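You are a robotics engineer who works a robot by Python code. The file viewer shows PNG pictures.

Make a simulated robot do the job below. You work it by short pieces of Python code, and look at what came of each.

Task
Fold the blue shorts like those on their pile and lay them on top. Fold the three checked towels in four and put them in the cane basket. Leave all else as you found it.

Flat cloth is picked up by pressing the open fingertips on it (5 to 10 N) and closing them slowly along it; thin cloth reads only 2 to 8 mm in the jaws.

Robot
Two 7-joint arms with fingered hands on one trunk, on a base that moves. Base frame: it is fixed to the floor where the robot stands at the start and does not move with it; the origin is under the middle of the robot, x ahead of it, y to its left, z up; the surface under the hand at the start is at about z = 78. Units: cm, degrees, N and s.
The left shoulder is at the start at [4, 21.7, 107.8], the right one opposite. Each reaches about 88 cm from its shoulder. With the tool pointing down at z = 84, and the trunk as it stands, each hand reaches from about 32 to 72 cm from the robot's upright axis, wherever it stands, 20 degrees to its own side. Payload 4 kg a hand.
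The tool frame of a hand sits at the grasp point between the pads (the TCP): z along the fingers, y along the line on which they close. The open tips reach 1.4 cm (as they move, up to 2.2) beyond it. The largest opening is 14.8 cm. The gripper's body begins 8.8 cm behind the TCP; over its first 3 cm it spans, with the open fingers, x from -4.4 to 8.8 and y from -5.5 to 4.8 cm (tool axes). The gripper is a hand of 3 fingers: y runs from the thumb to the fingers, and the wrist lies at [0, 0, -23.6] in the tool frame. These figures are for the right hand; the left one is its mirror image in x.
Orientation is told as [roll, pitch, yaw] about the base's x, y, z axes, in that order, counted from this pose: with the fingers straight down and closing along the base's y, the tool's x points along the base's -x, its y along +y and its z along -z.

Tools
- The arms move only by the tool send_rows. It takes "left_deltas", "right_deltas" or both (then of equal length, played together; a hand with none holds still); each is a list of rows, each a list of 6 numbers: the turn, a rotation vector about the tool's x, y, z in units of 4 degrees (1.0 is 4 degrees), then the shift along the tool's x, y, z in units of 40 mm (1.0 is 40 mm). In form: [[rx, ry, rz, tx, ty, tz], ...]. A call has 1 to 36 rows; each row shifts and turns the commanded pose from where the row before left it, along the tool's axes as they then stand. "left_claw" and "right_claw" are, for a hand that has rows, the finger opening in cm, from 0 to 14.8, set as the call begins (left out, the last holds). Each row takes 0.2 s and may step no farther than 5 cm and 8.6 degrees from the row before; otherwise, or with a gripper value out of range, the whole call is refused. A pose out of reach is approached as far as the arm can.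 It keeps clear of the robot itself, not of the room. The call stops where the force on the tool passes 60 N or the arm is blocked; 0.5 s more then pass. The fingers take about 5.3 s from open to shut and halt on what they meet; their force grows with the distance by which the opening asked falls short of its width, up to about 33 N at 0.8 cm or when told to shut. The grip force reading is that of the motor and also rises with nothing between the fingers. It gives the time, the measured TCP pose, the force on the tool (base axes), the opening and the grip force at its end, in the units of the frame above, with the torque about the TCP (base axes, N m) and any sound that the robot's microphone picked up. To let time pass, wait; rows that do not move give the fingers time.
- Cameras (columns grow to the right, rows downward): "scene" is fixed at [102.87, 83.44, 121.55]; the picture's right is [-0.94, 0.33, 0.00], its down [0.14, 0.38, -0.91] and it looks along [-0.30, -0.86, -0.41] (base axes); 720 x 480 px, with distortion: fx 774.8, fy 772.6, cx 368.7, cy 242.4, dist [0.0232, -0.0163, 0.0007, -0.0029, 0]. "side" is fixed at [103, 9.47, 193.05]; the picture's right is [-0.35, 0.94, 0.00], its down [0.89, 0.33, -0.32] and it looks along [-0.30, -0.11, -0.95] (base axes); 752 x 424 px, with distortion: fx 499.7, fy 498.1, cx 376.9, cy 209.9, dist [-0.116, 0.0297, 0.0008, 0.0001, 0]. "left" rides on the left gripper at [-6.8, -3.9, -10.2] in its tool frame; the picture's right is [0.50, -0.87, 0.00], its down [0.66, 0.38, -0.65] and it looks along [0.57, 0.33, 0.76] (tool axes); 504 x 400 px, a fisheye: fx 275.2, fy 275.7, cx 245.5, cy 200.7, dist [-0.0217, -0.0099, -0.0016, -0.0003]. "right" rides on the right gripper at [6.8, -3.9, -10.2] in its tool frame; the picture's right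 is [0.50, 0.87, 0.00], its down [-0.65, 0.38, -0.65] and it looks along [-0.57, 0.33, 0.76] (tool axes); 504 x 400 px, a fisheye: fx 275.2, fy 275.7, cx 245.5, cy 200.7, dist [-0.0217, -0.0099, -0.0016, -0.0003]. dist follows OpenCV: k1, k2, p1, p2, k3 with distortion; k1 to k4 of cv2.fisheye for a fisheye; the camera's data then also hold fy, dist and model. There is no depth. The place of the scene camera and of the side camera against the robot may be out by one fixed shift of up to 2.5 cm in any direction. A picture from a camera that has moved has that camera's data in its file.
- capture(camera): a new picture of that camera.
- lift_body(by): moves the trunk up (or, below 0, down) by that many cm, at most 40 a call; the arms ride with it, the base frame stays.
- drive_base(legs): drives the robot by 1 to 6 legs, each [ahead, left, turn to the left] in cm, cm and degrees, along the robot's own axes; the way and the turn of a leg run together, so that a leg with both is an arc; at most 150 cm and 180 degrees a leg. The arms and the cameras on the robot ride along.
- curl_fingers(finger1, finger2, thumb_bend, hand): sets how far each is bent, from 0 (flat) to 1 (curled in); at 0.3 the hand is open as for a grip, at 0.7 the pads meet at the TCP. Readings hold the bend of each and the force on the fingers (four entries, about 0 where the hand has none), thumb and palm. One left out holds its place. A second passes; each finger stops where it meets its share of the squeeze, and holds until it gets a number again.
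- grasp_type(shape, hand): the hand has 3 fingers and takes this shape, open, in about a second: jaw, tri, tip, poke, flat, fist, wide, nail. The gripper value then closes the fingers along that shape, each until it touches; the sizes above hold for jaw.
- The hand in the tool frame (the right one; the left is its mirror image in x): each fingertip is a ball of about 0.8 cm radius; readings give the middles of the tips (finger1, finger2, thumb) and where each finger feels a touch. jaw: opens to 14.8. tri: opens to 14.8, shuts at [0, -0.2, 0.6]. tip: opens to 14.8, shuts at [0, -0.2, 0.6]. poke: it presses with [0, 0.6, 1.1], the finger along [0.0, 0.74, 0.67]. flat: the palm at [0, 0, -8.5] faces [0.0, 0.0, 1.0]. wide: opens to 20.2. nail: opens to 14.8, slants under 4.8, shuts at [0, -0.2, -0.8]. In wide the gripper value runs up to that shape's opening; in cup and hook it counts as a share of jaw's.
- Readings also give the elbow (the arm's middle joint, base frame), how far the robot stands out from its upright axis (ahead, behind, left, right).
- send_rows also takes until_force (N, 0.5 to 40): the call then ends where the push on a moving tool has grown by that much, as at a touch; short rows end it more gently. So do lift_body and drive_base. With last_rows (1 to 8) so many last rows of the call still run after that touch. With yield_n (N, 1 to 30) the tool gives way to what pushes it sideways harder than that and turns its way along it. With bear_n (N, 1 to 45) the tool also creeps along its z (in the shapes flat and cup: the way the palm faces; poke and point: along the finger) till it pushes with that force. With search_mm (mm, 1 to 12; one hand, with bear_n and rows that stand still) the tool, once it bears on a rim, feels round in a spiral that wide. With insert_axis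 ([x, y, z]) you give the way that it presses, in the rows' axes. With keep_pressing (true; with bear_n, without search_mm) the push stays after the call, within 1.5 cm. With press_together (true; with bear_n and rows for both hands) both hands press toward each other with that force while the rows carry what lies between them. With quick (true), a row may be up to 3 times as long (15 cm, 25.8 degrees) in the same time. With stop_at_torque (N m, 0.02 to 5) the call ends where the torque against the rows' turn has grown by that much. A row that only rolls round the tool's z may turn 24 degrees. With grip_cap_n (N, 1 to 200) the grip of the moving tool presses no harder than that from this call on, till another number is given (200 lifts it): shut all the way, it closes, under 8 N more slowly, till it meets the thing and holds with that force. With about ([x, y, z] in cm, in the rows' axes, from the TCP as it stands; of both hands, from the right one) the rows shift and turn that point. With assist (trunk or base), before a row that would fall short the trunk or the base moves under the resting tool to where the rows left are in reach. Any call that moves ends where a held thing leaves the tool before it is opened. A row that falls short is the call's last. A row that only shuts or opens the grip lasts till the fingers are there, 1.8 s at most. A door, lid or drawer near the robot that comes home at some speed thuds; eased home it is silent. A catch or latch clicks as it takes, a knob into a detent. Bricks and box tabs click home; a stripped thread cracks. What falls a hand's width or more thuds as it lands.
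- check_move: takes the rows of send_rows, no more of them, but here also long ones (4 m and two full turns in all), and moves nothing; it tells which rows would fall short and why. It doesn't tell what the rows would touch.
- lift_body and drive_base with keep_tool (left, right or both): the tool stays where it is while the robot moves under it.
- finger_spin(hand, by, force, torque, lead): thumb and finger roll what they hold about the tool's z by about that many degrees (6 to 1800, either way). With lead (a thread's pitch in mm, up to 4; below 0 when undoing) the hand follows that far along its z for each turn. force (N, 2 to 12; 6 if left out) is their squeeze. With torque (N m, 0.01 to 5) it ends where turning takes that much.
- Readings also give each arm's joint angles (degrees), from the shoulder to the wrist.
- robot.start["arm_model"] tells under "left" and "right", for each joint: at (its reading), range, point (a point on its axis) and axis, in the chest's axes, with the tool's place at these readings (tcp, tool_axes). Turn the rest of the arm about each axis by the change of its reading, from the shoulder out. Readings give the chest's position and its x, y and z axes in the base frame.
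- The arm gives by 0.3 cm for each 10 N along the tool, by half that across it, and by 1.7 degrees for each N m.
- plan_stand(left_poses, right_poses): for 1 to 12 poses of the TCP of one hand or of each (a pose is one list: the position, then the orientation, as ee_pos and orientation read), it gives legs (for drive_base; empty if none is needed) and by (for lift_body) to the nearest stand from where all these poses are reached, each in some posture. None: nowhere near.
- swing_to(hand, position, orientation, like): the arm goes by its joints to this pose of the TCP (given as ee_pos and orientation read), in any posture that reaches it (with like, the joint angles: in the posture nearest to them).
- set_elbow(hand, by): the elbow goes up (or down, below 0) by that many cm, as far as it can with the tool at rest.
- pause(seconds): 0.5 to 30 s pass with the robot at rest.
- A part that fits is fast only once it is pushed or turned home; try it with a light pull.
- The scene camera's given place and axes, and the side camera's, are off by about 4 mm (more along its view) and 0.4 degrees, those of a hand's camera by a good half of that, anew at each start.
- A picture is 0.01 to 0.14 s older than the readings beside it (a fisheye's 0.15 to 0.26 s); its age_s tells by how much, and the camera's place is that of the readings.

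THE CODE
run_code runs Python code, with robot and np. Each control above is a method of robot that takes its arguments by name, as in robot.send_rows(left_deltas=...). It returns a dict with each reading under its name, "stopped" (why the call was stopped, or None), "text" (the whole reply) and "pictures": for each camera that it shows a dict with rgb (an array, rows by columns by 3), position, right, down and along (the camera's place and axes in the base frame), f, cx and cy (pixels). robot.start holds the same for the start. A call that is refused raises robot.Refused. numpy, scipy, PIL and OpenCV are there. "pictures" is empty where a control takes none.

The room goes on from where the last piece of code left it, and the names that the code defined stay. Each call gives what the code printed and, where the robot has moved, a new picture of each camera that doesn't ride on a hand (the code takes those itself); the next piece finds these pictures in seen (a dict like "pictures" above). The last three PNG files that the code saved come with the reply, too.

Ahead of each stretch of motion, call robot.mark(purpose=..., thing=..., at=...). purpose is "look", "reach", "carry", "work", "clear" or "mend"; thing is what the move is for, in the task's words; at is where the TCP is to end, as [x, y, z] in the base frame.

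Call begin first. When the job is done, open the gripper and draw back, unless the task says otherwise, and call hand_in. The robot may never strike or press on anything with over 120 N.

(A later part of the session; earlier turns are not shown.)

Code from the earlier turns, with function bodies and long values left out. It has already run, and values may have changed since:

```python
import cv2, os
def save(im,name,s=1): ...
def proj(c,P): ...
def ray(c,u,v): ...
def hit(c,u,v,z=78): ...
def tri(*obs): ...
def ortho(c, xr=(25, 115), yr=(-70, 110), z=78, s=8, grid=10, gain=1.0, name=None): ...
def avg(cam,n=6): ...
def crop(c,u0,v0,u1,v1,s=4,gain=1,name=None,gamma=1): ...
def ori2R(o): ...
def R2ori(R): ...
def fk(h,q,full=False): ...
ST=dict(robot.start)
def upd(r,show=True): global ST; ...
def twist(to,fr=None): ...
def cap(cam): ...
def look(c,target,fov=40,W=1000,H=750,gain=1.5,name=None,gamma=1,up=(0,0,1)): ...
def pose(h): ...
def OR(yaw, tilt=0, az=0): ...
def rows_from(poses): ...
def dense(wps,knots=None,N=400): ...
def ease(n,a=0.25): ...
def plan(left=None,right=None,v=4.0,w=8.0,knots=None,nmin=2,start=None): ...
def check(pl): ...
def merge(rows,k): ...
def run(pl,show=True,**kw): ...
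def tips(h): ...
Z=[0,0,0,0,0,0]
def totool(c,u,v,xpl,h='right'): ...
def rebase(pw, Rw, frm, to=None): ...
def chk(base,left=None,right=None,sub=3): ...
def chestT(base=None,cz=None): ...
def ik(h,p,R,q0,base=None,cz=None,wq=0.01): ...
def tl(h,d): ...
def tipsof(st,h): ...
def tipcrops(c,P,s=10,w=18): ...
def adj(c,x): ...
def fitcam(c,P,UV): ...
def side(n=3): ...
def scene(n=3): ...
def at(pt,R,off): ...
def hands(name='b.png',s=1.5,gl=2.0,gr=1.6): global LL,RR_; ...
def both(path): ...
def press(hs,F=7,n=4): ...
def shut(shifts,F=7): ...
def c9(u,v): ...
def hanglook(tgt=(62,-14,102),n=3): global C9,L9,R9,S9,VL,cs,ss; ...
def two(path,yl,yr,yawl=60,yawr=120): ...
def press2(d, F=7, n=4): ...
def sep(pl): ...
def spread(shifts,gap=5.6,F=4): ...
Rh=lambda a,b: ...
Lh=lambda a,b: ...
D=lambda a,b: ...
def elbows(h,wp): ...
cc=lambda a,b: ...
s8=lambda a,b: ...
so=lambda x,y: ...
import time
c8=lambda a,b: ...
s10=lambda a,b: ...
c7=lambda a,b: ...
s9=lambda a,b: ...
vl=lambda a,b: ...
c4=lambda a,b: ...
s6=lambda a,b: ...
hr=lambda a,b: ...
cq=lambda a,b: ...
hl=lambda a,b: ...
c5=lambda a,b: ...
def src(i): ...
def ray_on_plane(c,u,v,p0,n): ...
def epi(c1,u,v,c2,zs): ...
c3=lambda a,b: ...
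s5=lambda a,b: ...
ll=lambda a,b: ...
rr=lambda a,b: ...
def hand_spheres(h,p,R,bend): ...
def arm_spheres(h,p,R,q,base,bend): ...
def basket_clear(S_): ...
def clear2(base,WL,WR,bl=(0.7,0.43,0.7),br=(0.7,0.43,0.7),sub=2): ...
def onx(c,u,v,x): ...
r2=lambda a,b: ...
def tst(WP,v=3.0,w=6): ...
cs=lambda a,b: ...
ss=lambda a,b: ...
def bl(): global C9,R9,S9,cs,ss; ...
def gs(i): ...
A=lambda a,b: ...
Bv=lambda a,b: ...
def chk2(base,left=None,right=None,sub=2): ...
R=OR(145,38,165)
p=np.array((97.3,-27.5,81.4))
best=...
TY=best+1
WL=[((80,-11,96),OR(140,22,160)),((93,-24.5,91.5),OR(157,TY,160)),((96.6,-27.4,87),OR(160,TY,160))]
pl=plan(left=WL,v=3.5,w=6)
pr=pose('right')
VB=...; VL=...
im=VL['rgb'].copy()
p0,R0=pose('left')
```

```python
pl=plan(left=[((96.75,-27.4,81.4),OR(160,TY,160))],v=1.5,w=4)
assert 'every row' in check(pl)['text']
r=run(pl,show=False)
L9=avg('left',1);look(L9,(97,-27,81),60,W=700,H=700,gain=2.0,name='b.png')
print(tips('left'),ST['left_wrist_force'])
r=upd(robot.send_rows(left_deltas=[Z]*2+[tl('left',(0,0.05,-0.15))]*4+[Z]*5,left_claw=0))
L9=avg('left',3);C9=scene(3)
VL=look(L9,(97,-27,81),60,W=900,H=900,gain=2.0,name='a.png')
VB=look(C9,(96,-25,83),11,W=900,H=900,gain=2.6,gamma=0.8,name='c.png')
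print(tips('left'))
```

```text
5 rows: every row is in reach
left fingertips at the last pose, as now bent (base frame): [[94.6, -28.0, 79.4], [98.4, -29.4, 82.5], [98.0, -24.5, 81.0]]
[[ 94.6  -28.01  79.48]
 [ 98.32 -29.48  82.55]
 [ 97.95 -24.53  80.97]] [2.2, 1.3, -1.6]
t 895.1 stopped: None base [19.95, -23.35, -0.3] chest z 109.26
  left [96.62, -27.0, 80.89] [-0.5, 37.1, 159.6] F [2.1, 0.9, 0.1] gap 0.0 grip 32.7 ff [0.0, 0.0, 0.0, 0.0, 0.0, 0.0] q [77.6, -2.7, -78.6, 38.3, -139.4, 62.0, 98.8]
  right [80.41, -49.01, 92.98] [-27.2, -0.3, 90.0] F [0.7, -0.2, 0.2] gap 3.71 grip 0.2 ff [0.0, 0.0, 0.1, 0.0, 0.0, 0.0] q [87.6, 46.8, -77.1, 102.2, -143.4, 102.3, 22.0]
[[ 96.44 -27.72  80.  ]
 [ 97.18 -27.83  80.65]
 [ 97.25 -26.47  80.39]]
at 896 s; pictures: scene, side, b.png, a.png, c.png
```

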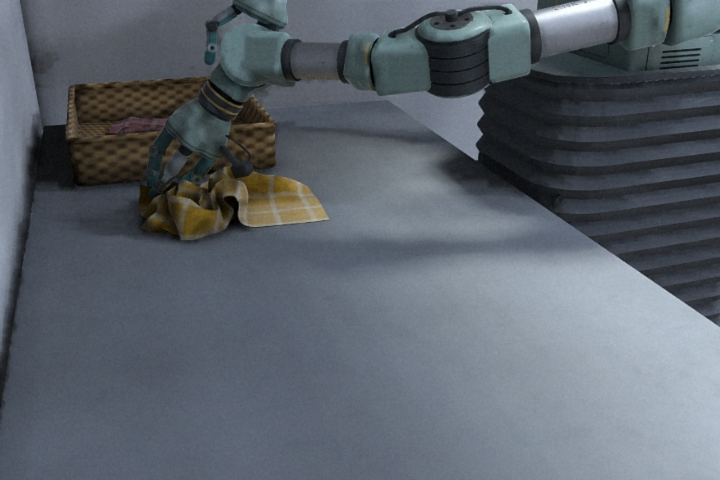

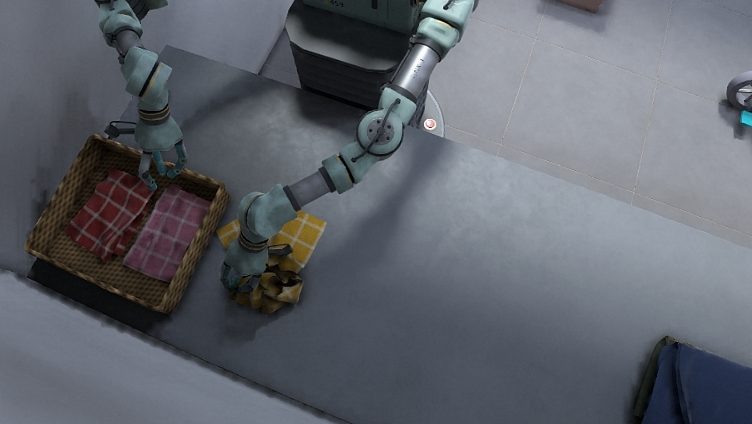

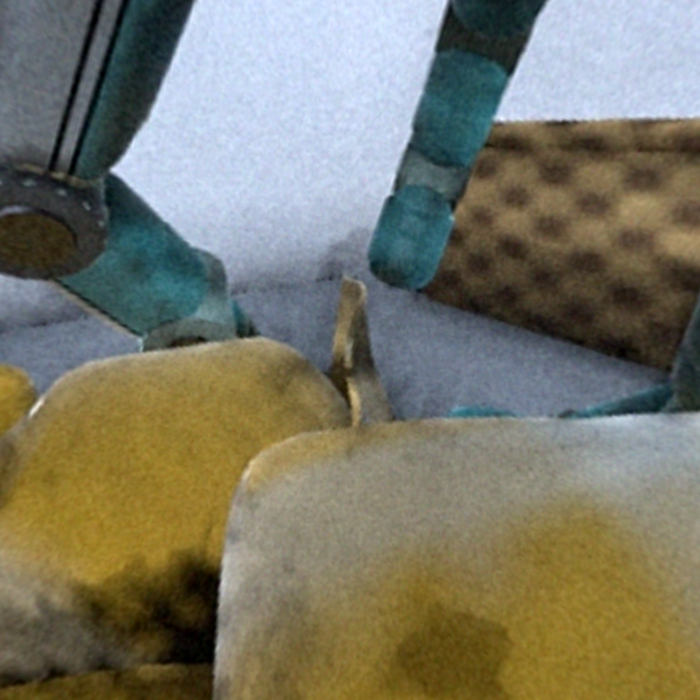

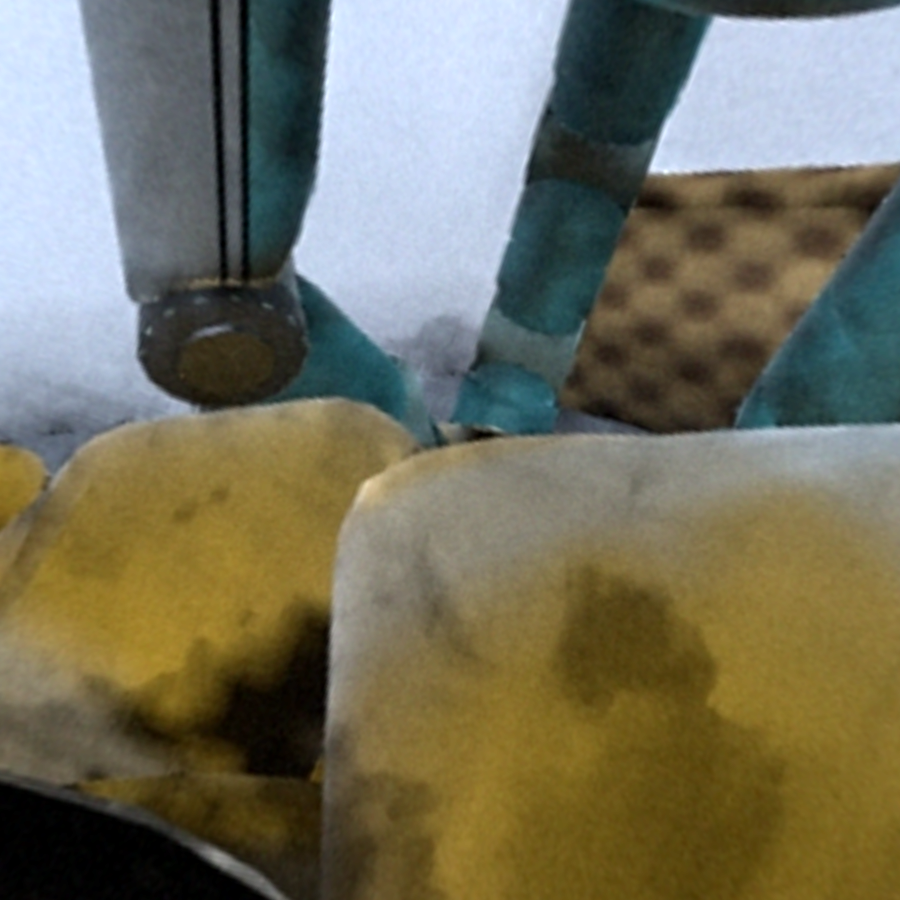

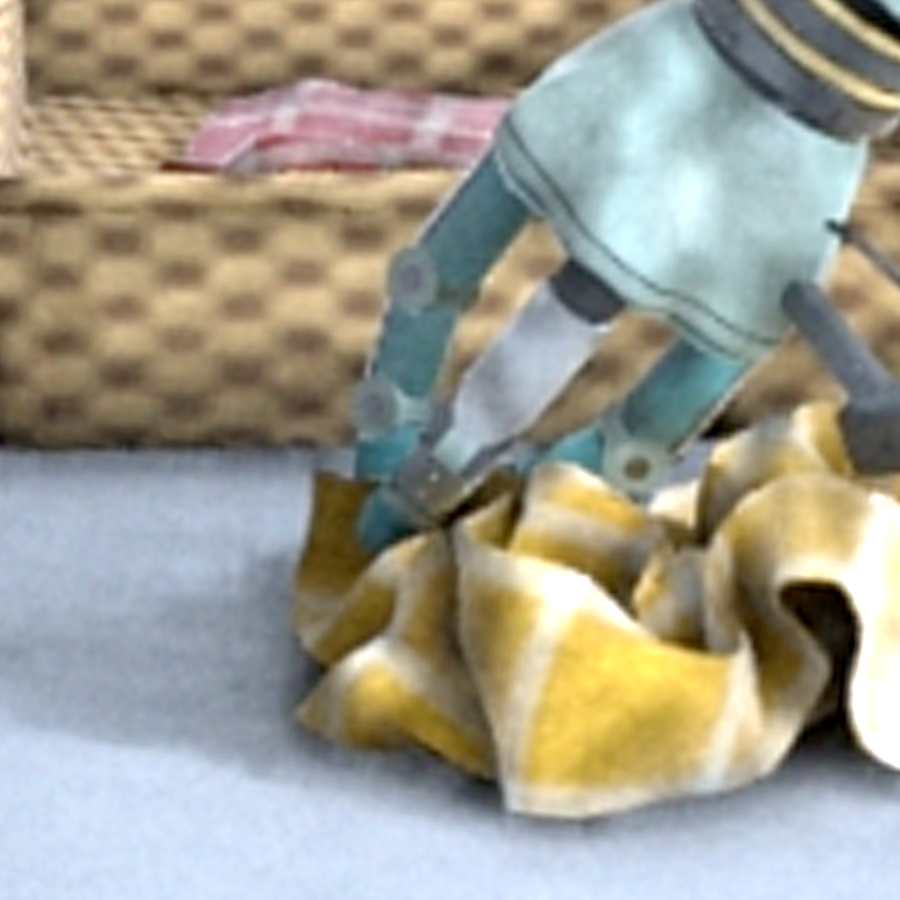

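```python
WL=[((96.6,-26.2,86),OR(160,37,158)),((96,-22,92),OR(160,37,154)),((95,-18,95),OR(160,37,152))]
WR=[((80.8,-48,93.3),OR(88,25,180)),((83,-41,92.5),OR(74,13,180)),((85.3,-33.3,88),OR(60,2,180))]
clear2(tuple(ST['robot x, y, heading']),[pose('left')]+WL,[pose('right')]+WR,bl=(.7,.7,.7),br=(.58,.58,.58),sub=1)
pl=plan(left=WL,right=WR,v=2.0,w=5,knots=[0,1,2,3])
if 'every row' in check(pl)['text']:
    robot.mark(purpose='reach',thing='second corner of the yellow checked towel',at=[85.5,-32.7,79.6])
    run(pl,right_claw=4.4)
    L9=avg('left',2);C9=scene(3);S9=side(3);R9=avg('right',3)
    hands(gl=1.8,gr=1.8)
    VB=look(C9,(90,-25,86),18,W=1000,H=900,gain=2.2,gamma=0.8,name='c.png')
    ortho(R9,xr=(72,100),yr=(-42,-16),z=78.4,s=32,grid=1,gain=1.8,name='a.png')
```

```text
[ 96.6 -27.   80.9] [ 80.4 -49.   93. ] sep 29.9 arms 16.0 basket L 7.0 R 4.6 err 0.00 0.00 elbowR y -69.5
[ 96.6 -26.2  86. ] [ 80.8 -48.   93.3] sep 27.9 arms 16.2 basket L 9.0 R 5.0 err 0.00 0.00 elbowR y -68.3
[ 96. -22.  92.] [ 83.  -41.   92.5] sep 23.0 arms 12.6 basket L 14.8 R 4.3 err 0.00 0.00 elbowR y -59.7
[ 95. -18.  95.] [ 85.3 -33.3  88. ] sep 19.4 arms 8.1 basket L 19.7 R 1.9 err 0.00 0.00 elbowR y -47.5
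18 rows: every row is in reach
left fingertips at the last pose, as now bent (base frame): [[94.7, -18.7, 94.1], [95.5, -18.8, 94.7], [95.6, -17.5, 94.3]]
right fingertips at the last pose, as now bent (base frame): [[84.3, -33.7, 87.3], [85.3, -32.0, 87.3], [89.2, -35.4, 87.5]]
t 903.1 stopped: None base [19.95, -23.35, -0.3] chest z 109.26
  left [94.96, -17.97, 94.94] [6.3, 36.8, 162.4] F [1.7, 1.0, -1.4] gap 0.0 grip 33.1 ff [0.0, 0.1, 0.1, 0.0, 0.0, 0.0] q [88.3, 16.0, -75.4, 61.0, -131.1, 77.4, 93.9]
  right [85.32, -33.17, 87.97] [-1.9, -0.8, 60.2] F [-0.4, 0.0, -0.5] gap 4.48 grip 0.0 ff [0.0, 0.0, 0.0, 0.0, 0.0, 0.2] q [89.4, 9.6, -81.5, 49.2, -136.1, 115.6, 30.2]
at 905 s; pictures: scene, side, b.png, c.png, a.png
```

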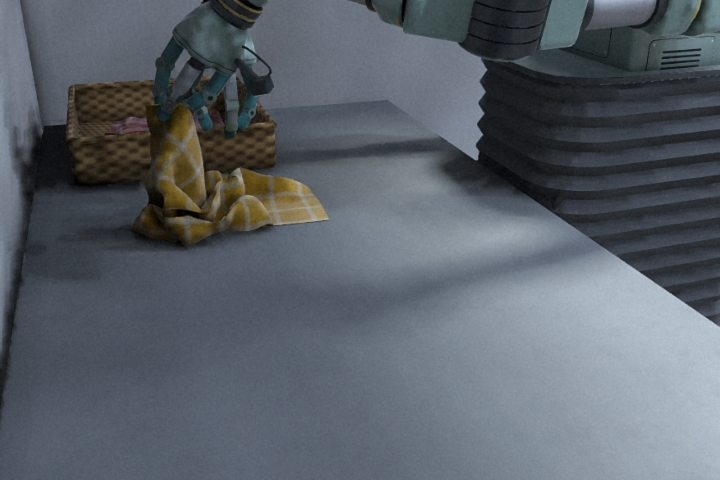

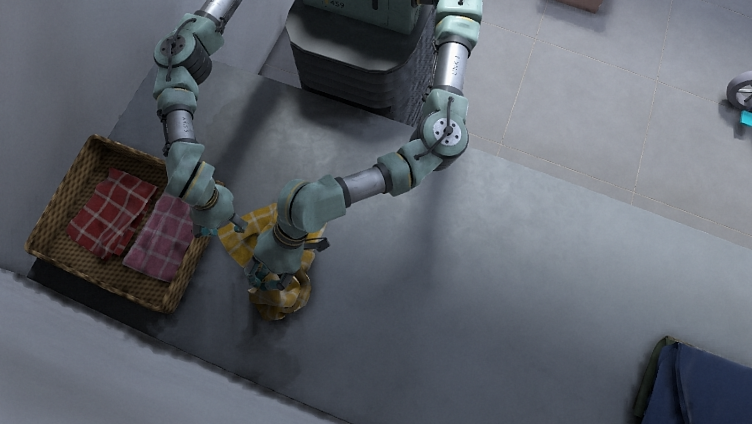

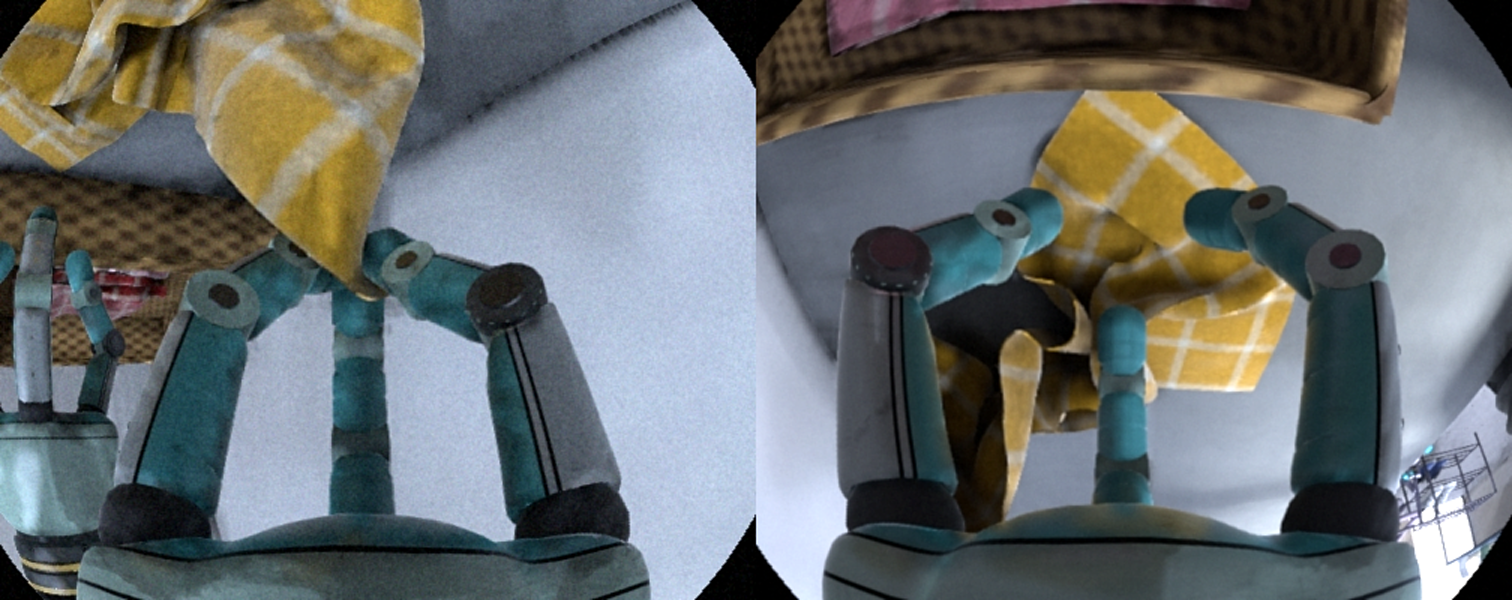

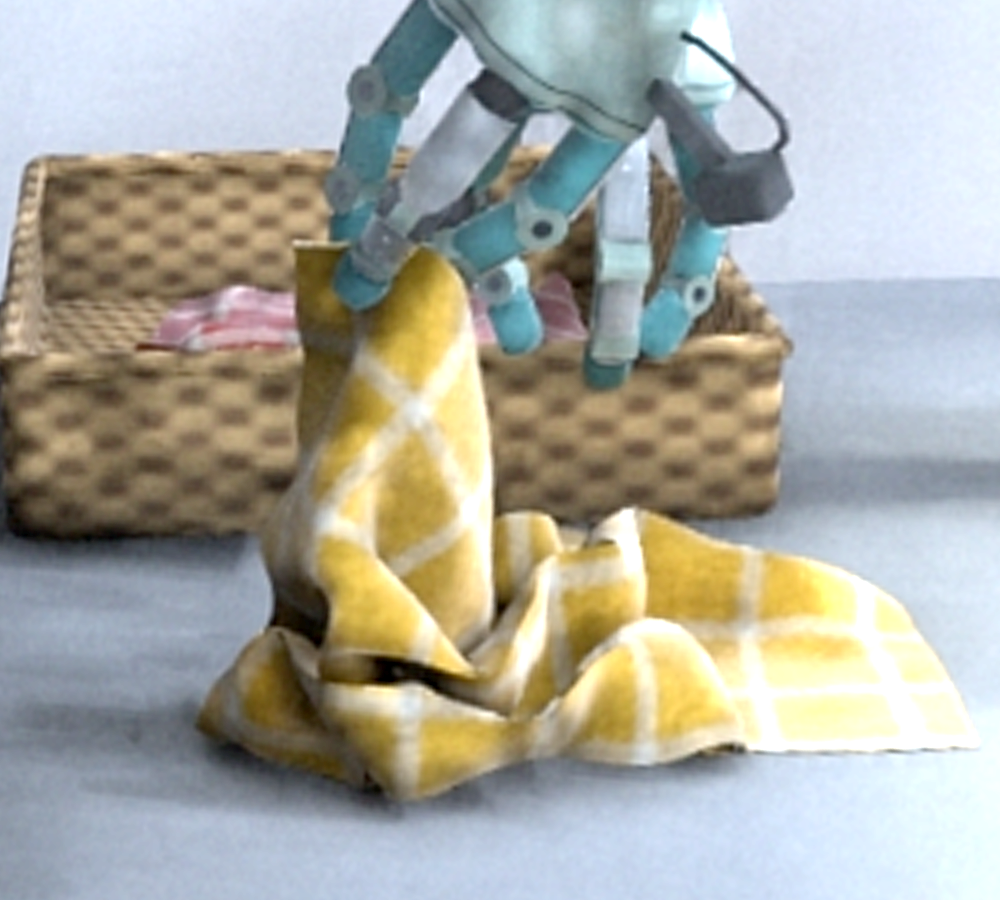

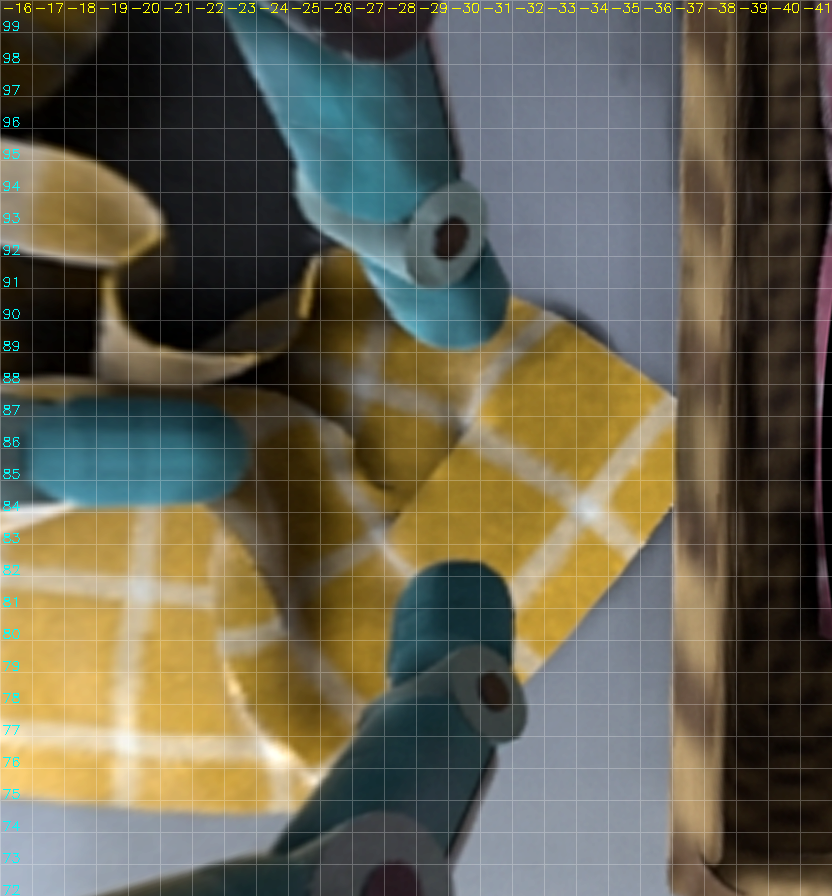

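```python
r=upd(robot.curl_fingers(finger2=0.15,hand='right'),False);print(ST['right_bend'],tips('right'))
pl=plan(right=[((85.55,-33.0,84),OR(60)),((85.55,-33.0,80.6),OR(60))],v=1.8,w=4)
assert 'every row' in check(pl)['text']
r=run(pl,show=False);print(ST['right_wrist_force'],tips('right'))
if not r['stopped']:
    r=upd(robot.send_rows(right_deltas=[tl('right',(0,0,-0.33))]*3+[Z]*3,bear_n=8,keep_pressing=True))
    if ST['right_wrist_force'][2]<6: upd(robot.send_rows(right_deltas=[Z]*3,bear_n=8,keep_pressing=True))
    print(ST['right_bend'],tips('right'),ST['right_wrist_torque'])
    L9=avg('left',2);look(L9,(85.5,-34,79),40,W=900,H=700,gain=2.0,name='a.png')
```

```text
[0.58, 0.21, 0.58] [[ 82.73 -34.66  87.36]
 [ 85.36 -23.8   88.  ]
 [ 87.96 -34.63  87.52]]
6 rows: every row is in reach
right fingertips at the last pose, as now bent (base frame): [[83.0, -34.5, 79.9], [85.6, -23.4, 80.7], [88.2, -34.5, 79.9]]
[-0.7, 0.6, 0.6] [[ 82.98 -34.5   80.03]
 [ 85.63 -23.14  80.94]
 [ 88.21 -34.46  80.  ]]
t 911.9 stopped: None base [19.95, -23.35, -0.3] chest z 109.26
  left [94.94, -17.94, 94.95] [6.3, 36.8, 162.4] F [1.7, 1.1, -1.4] gap 0.0 grip 32.7 ff [0.1, 0.0, 0.1, 0.1, 0.0, 0.0] q [88.2, 15.9, -75.4, 60.7, -131.0, 77.3, 93.7]
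  right [85.66, -33.02, 79.49] [-0.3, 0.2, 60.2] F [-0.6, 0.5, 7.5] gap 3.64 grip 0.0 ff [0.0, 0.0, 0.0, 0.0, 0.0, 0.1] q [82.0, 5.7, -81.8, 39.6, -135.5, 107.3, 28.8]
[0.59, 0.16, 0.58] [[ 83.09 -34.49  78.99]
 [ 85.71 -23.13  79.83]
 [ 88.26 -34.54  79.04]] [-0.22, -0.15, 0.02]
at 912 s; pictures: scene, side, a.png
```

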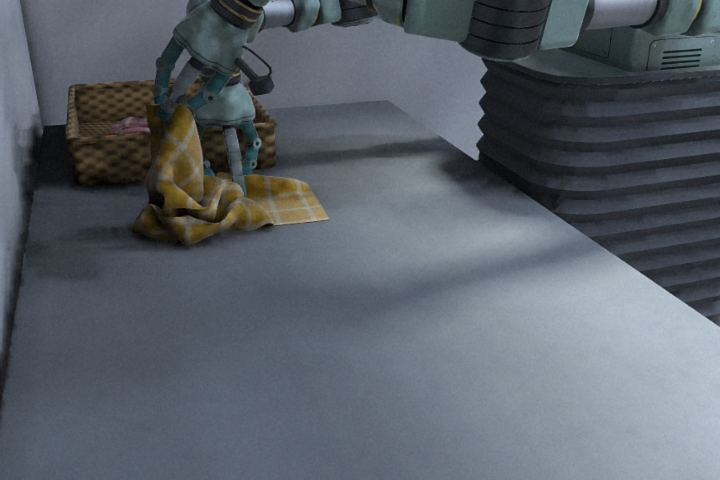

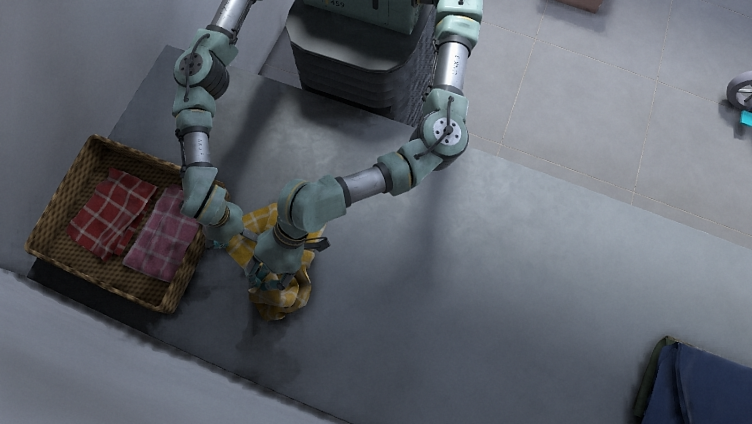

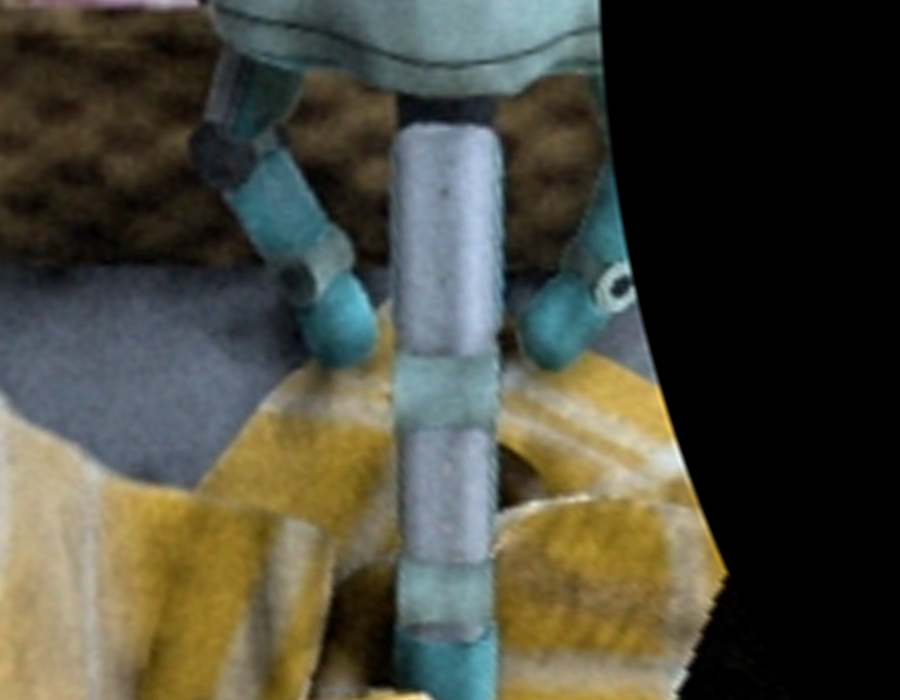

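```python
r=upd(robot.curl_fingers(finger1=0.76,thumb_bend=0.76,hand='right'));print(ST['right_bend'],ST['right_fingertips'])
robot.mark(purpose='carry',thing='yellow checked towel',at=[81,-31,89])
pl=plan(right=[((85.3,-32.8,83),OR(59)),((81,-31,89),OR(54,4,200))],v=1.8,w=4)
assert 'every row' in check(pl)['text']
r=run(pl)
hands(gl=1.8,gr=1.8)
C9=scene(2);VB=look(C9,(87,-25,86),18,W=1000,H=900,gain=2.2,gamma=0.8,name='c.png')
```

```text
t 915.4 stopped: None base [19.95, -23.35, -0.3] chest z 109.26
  left [94.92, -17.95, 95.0] [6.3, 36.8, 162.4] F [2.0, 0.9, -1.3] gap 0.0 grip 32.3 ff [0.0, 0.0, 0.1, 0.1, 0.0, 0.1] q [88.3, 16.0, -75.4, 60.9, -131.1, 77.3, 93.8]
  right [85.61, -33.06, 79.38] [-0.1, 0.1, 60.2] F [-0.1, -0.6, 5.6] gap 0.07 grip 0.0 ff [0.0, 0.0, 0.1, 0.1, 0.0, 0.0] q [81.9, 5.9, -81.6, 39.9, -135.4, 107.2, 29.0]
[0.69, 0.16, 0.69] [[0.9, 0.67, 0.34], [-8.6, 4.87, -0.4], [-0.03, -0.56, 0.46]]
8 rows: every row is in reach
right fingertips at the last pose, as now bent (base frame): [[79.9, -31.2, 88.3], [82.1, -21.1, 89.5], [81.5, -31.3, 88.4]]
t 917.6 stopped: None base [19.95, -23.35, -0.3] chest z 109.25
  left [94.97, -17.95, 94.95] [6.3, 36.8, 162.4] F [1.5, 0.9, -1.2] gap 0.0 grip 32.9 ff [0.0, 0.1, 0.0, 0.1, 0.1, 0.0] q [88.3, 16.0, -75.4, 61.0, -131.1, 77.3, 93.8]
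  right [80.96, -30.94, 88.8] [-2.1, -3.1, 53.8] F [-0.5, 0.6, -1.1] gap 0.05 grip 0.1 ff [0.0, 0.1, 0.0, 0.0, 0.0, 0.0] q [88.4, 15.1, -79.9, 68.9, -136.5, 116.9, 49.8]
at 919 s; pictures: scene, side, b.png, c.png
```

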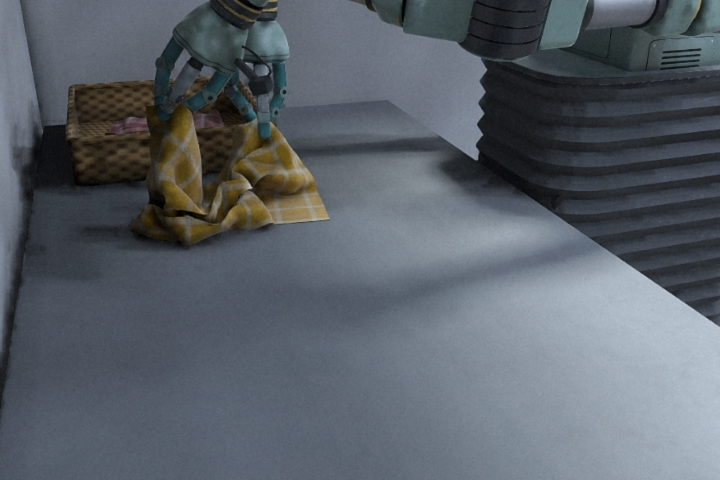

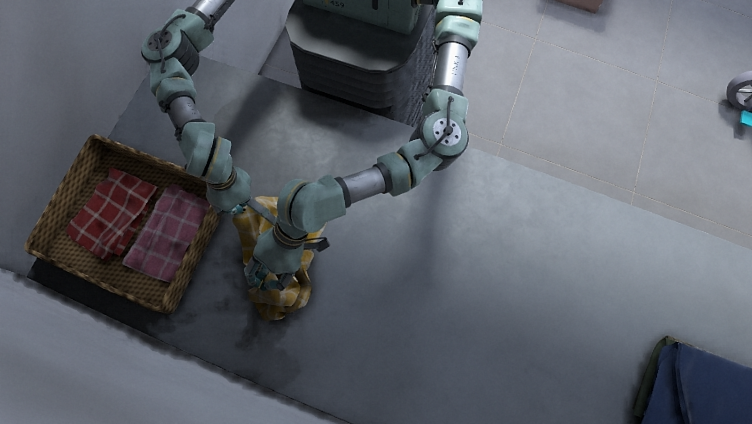

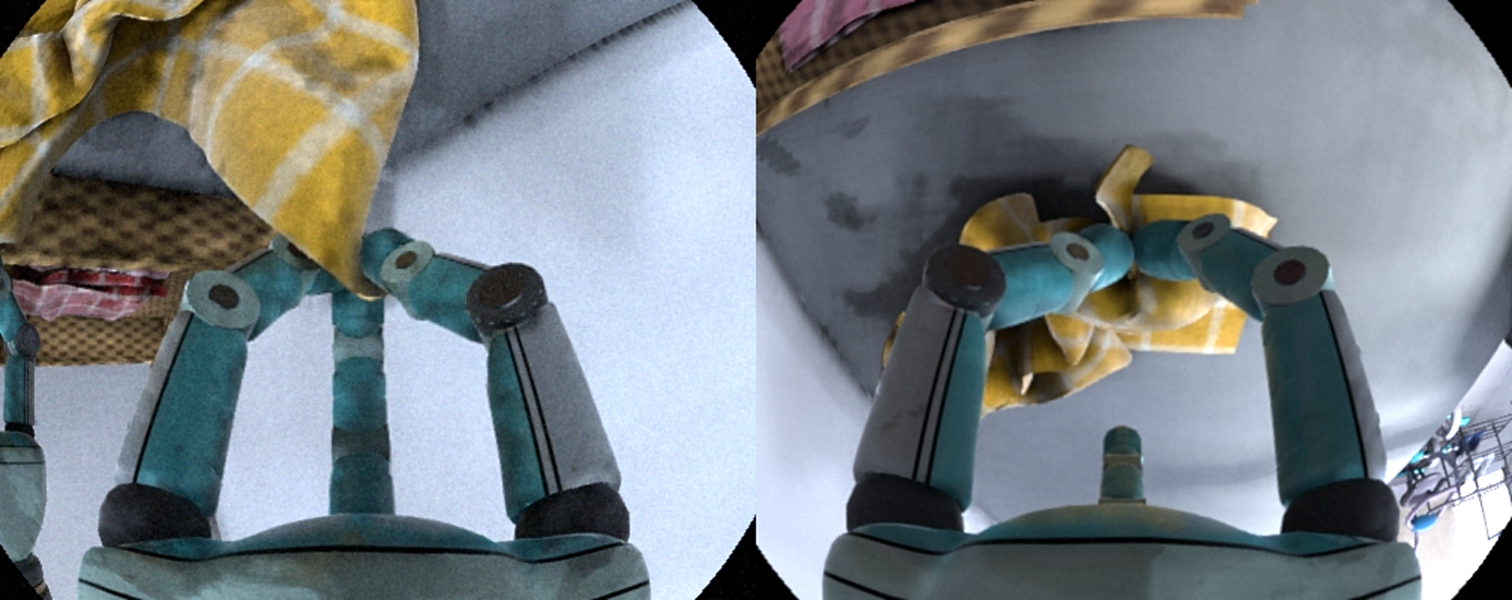

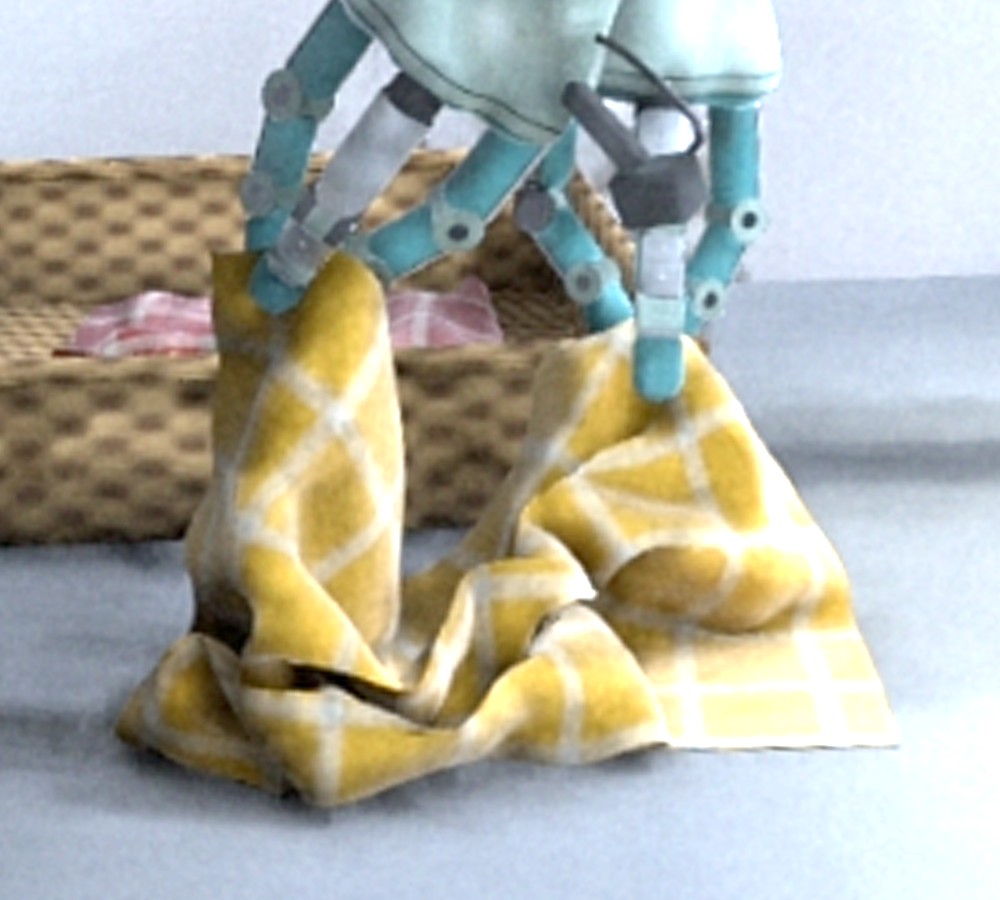

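```python
base=tuple(ST['robot x, y, heading'])
y0=-22
prof=[(0,112),(0,105.2),(9.3,100.7),(19,91.3),(13,87.5),(6.5,81.5)]
WL0=[((94,-20,103),OR(165,34,152))];WR0=[((67,-27,101),OR(35,8,230))]
WL=WL0+[((89,y0+dy,z),OR(180,t,az)) for (dy,z),t,az in zip(prof,[32,30,26,24,26,30],[155,155,165,180,185,190])]
WR=WR0+[((50,y0+dy,z),OR(10,t,az)) for (dy,z),t,az in zip(prof,[12,14,20,25,22,20],[265]*6)]
chk2(None,left=WL,right=WR)
clear2(base,WL,WR,bl=(.7,.7,.7),br=(.7,.15,.7),sub=1)
```

```text
None every row is in reach
[ 94. -20. 103.] [ 67. -27. 101.] sep 28.0 arms 11.0 basket L 22.2 R 18.0 err 0.00 0.00 elbowR y -54.4
[ 89. -22. 112.] [ 50. -22. 112.] sep 39.0 arms 9.7 basket L 27.9 R 28.0 err 0.00 0.00 elbowR y -45.7
[ 89.  -22.  105.2] [ 50.  -22.  105.2] sep 39.0 arms 11.8 basket L 22.4 R 21.6 err 0.00 0.00 elbowR y -46.0
[ 89.  -12.7 100.7] [ 50.  -12.7 100.7] sep 39.0 arms 10.9 basket L 26.8 R 17.8 err 0.00 0.00 elbowR y -39.3
[89.  -3.  91.3] [50.  -3.  91.3] sep 39.0 arms 10.6 basket L 31.9 R 15.4 err 0.00 0.00 elbowR y -34.7
[89.  -9.  87.5] [50.  -9.  87.5] sep 39.0 arms 12.4 basket L 24.5 R 13.9 err 0.00 0.00 elbowR y -40.1
[ 89.  -15.5  81.5] [ 50.  -15.5  81.5] sep 39.0 arms 13.5 basket L 16.0 R 14.3 err 0.00 0.00 elbowR y -47.5
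at 921 s; pictures: scene, side
```

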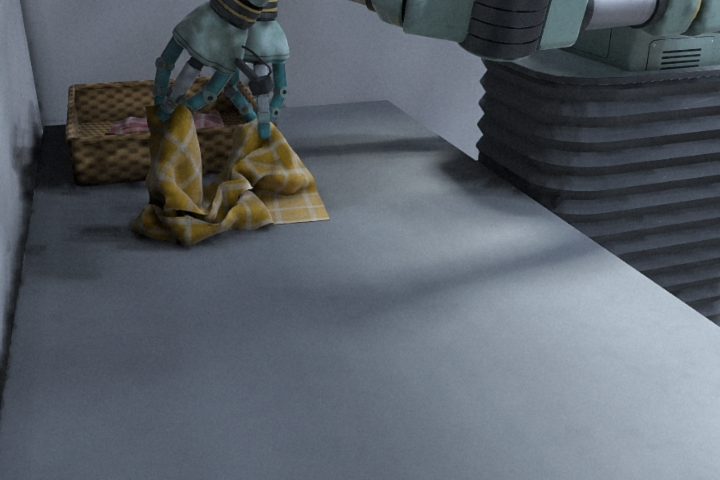

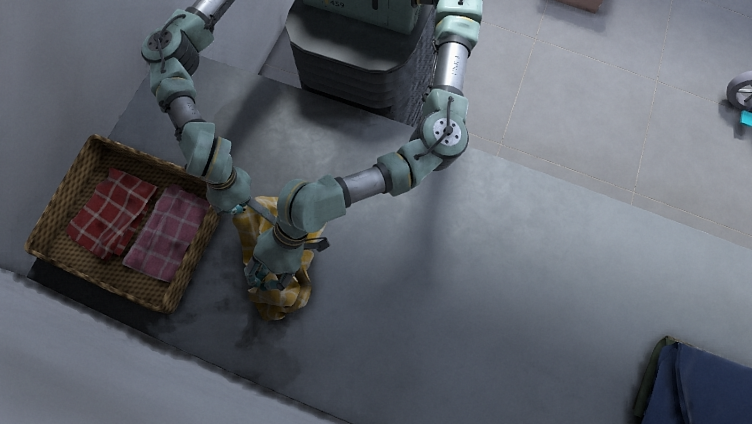

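```python
WL=[((93.5,-19.5,103),OR(168,34,152)),((88,-22,112),OR(182,30,155))]
WR=[((67,-27,101),OR(35,8,230)),((52,-22,112),OR(10,12,265))]
pl=plan(left=WL,right=WR,v=3.0,w=6,knots=[0,1,2]);print(sep(pl).round(1))
if 'every row' in check(pl)['text']:
    robot.mark(purpose='work',thing='yellow checked towel (spread for the first fold)',at=[52,-22,112])
    run(pl)
    time.sleep(2.2)
    C9=scene(3);S9=side(2);hands(gl=1.6,gr=1.6)
    VB=look(C9,(70,-22,95),34,W=1200,H=900,gain=1.8,name='c.png')
```

```text
[20.3 20.7 21.4 22.5 23.6 24.8 26.2 27.6 29.  30.4 31.7 32.9 34.1 35.  35.7 36. ]
16 rows: every row is in reach
left fingertips at the last pose, as now bent (base frame): [[87.9, -22.8, 111.3], [88.8, -22.7, 111.7], [88.3, -21.4, 111.2]]
right fingertips at the last pose, as now bent (base frame): [[51.0, -21.5, 111.5], [59.5, -16.0, 113.8], [52.1, -22.6, 111.4]]
t 927.1 stopped: None base [19.95, -23.35, -0.3] chest z 109.27
  left [87.97, -22.04, 111.96] [14.6, 26.3, -174.8] F [1.9, 1.0, -2.0] gap 0.0 grip 32.7 ff [0.1, 0.0, 0.0, 0.0, 0.0, 0.0] q [108.6, 8.8, -77.3, 56.4, -127.7, 103.3, 108.8]
  right [51.92, -22.11, 111.97] [11.8, -3.2, 9.6] F [-0.1, 0.8, -0.1] gap 0.04 grip 0.1 ff [0.0, 0.0, 0.0, 0.0, 0.1, 0.1] q [103.3, 9.5, -50.2, 112.6, -121.3, 143.4, 137.1]
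at 930 s; pictures: scene, side, b.png, c.png
```

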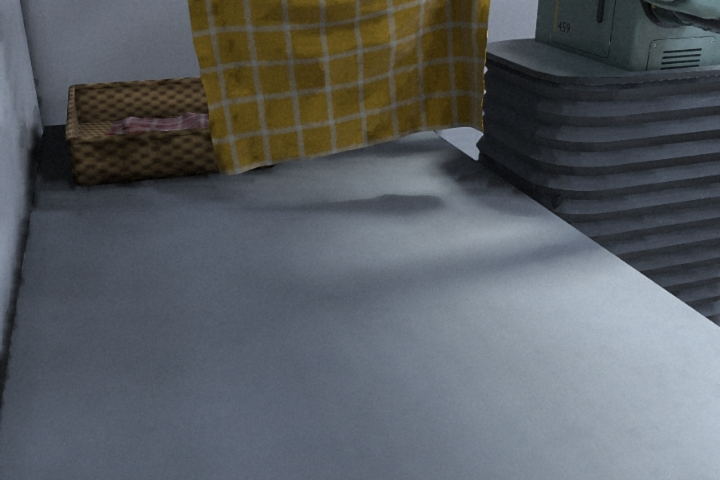

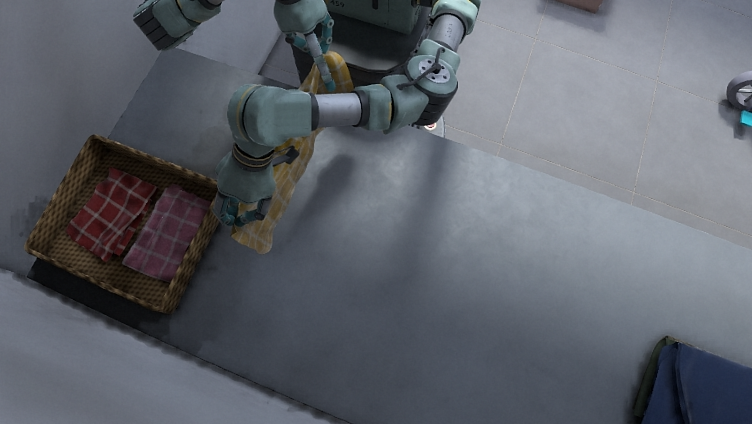

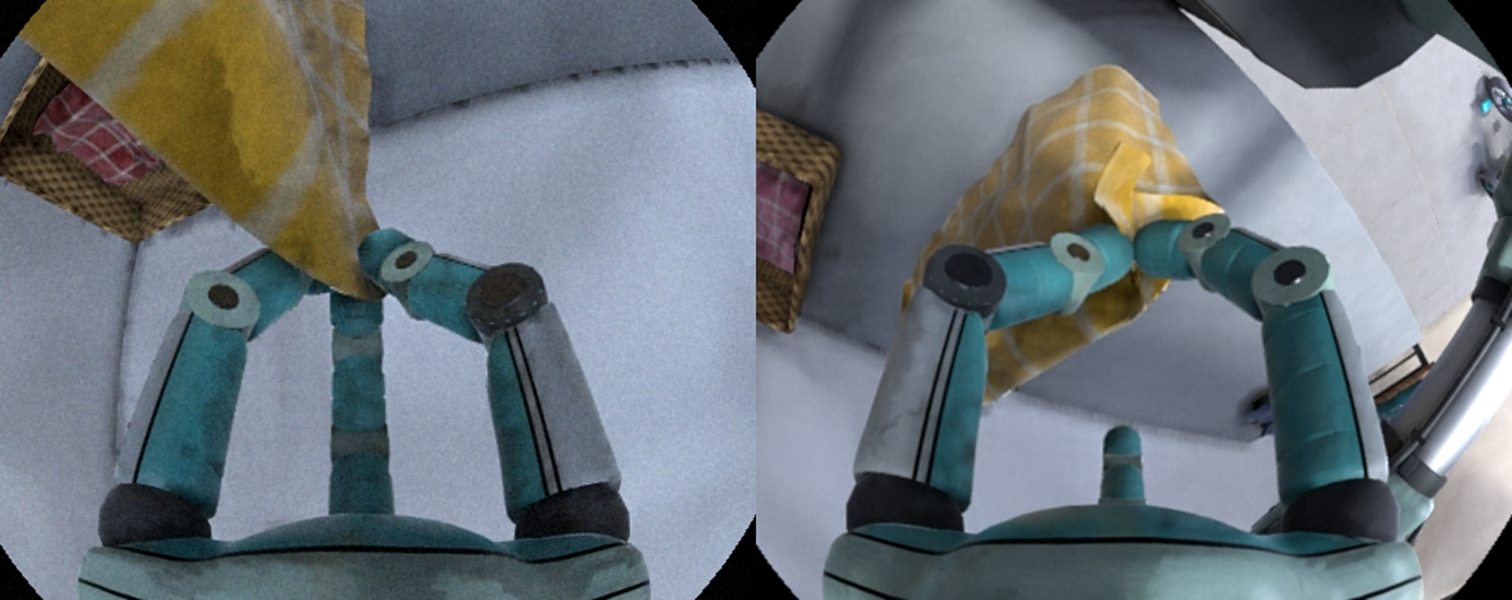

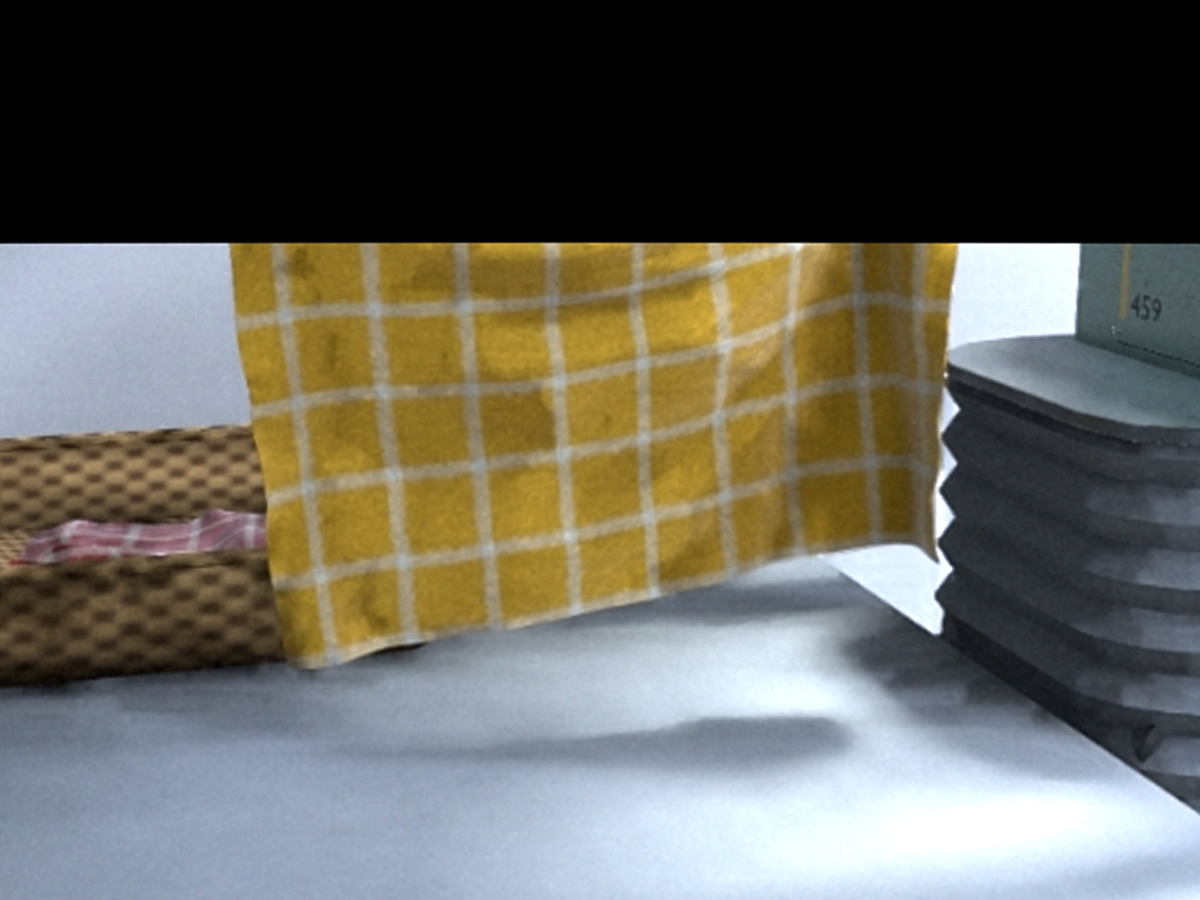

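```python
def ony(c,u,v,y):
    o=np.array(c['position'],float);d=hit(c,u,v,60.)-o;return o+d*(y-o[1])/d[1]
for a,b in [(305,668),(500,628),(730,577),(880,543),(915,540),(935,558)]: print((a,b),[ony(VB,a,b,y).round(1) for y in (-26,-22,-18)])
print('far corner',tri((VB,305,668),(S9,267,253)))
WL=[((88.4,-22,109.3),OR(182,30,155))]
WR=[((49.7,-22,109.3),OR(8,12,265))]
pl=plan(left=WL,right=WR,v=0.8,w=3);print(sep(pl).round(1))
if 'every row' in check(pl)['text']:
    run(pl)
    time.sleep(2.2)
    C9=scene(3);S9=side(2);hands(gl=1.6,gr=1.6)
    VB=look(C9,(70,-22,90),30,W=1200,H=800,gain=1.8,name='c.png')
    crop(S9,200,20,400,270,4,1.8,'a.png')
```

```text
(305, 668) [array([ 86.9, -26. ,  82.2]), array([ 87.5, -22. ,  83.6]), array([ 88.1, -18. ,  85. ])]
(500, 628) [array([ 75. , -26. ,  83.5]), array([ 76.1, -22. ,  84.8]), array([ 77.1, -18. ,  86.2])]
(730, 577) [array([ 60.2, -26. ,  85.4]), array([ 61.8, -22. ,  86.6]), array([ 63.4, -18. ,  87.9])]
(880, 543) [array([ 50. , -26. ,  86.7]), array([ 52. , -22. ,  87.9]), array([ 53.9, -18. ,  89.1])]
(915, 540) [array([ 47.6, -26. ,  86.7]), array([ 49.6, -22. ,  87.9]), array([ 51.7, -18. ,  89.1])]
(935, 558) [array([ 46.1, -26. ,  85.4]), array([ 48.2, -22. ,  86.6]), array([ 50.3, -18. ,  87.9])]
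far corner (array([ 87.51, -22.9 ,  83.27]), [0.17324469435648523, 0.1732446943564905])
[36.3 36.8 37.4 37.9 38.4 38.7]
6 rows: every row is in reach
left fingertips at the last pose, as now bent (base frame): [[88.3, -22.8, 108.6], [89.2, -22.6, 109.1], [88.8, -21.4, 108.5]]
right fingertips at the last pose, as now bent (base frame): [[48.7, -21.3, 108.9], [57.5, -16.2, 111.0], [49.8, -22.4, 108.8]]
t 934.2 stopped: stopped in row 6 (right hand): the held thing left the tool; the commanded pose is now the measured one base [19.95, -23.35, -0.3] chest z 109.27
  left [88.44, -22.01, 109.3] [14.8, 26.6, -174.4] F [1.2, 0.6, -1.3] gap 0.0 grip 33.0 ff [0.0, 0.0, 0.1, 0.1, 0.0, 0.1] q [105.6, 10.0, -77.2, 59.8, -129.0, 100.8, 112.0]
  right [49.69, -22.04, 109.3] [11.7, -2.7, 7.8] F [-0.4, 1.0, 1.1] gap 0.0 grip 0.0 ff [0.0, 0.0, 0.0, 0.0, 0.0, 0.2] q [99.2, 7.5, -48.6, 119.5, -122.4, 143.9, 145.7]
at 937 s; pictures: scene, side, b.png, c.png, a.png
```

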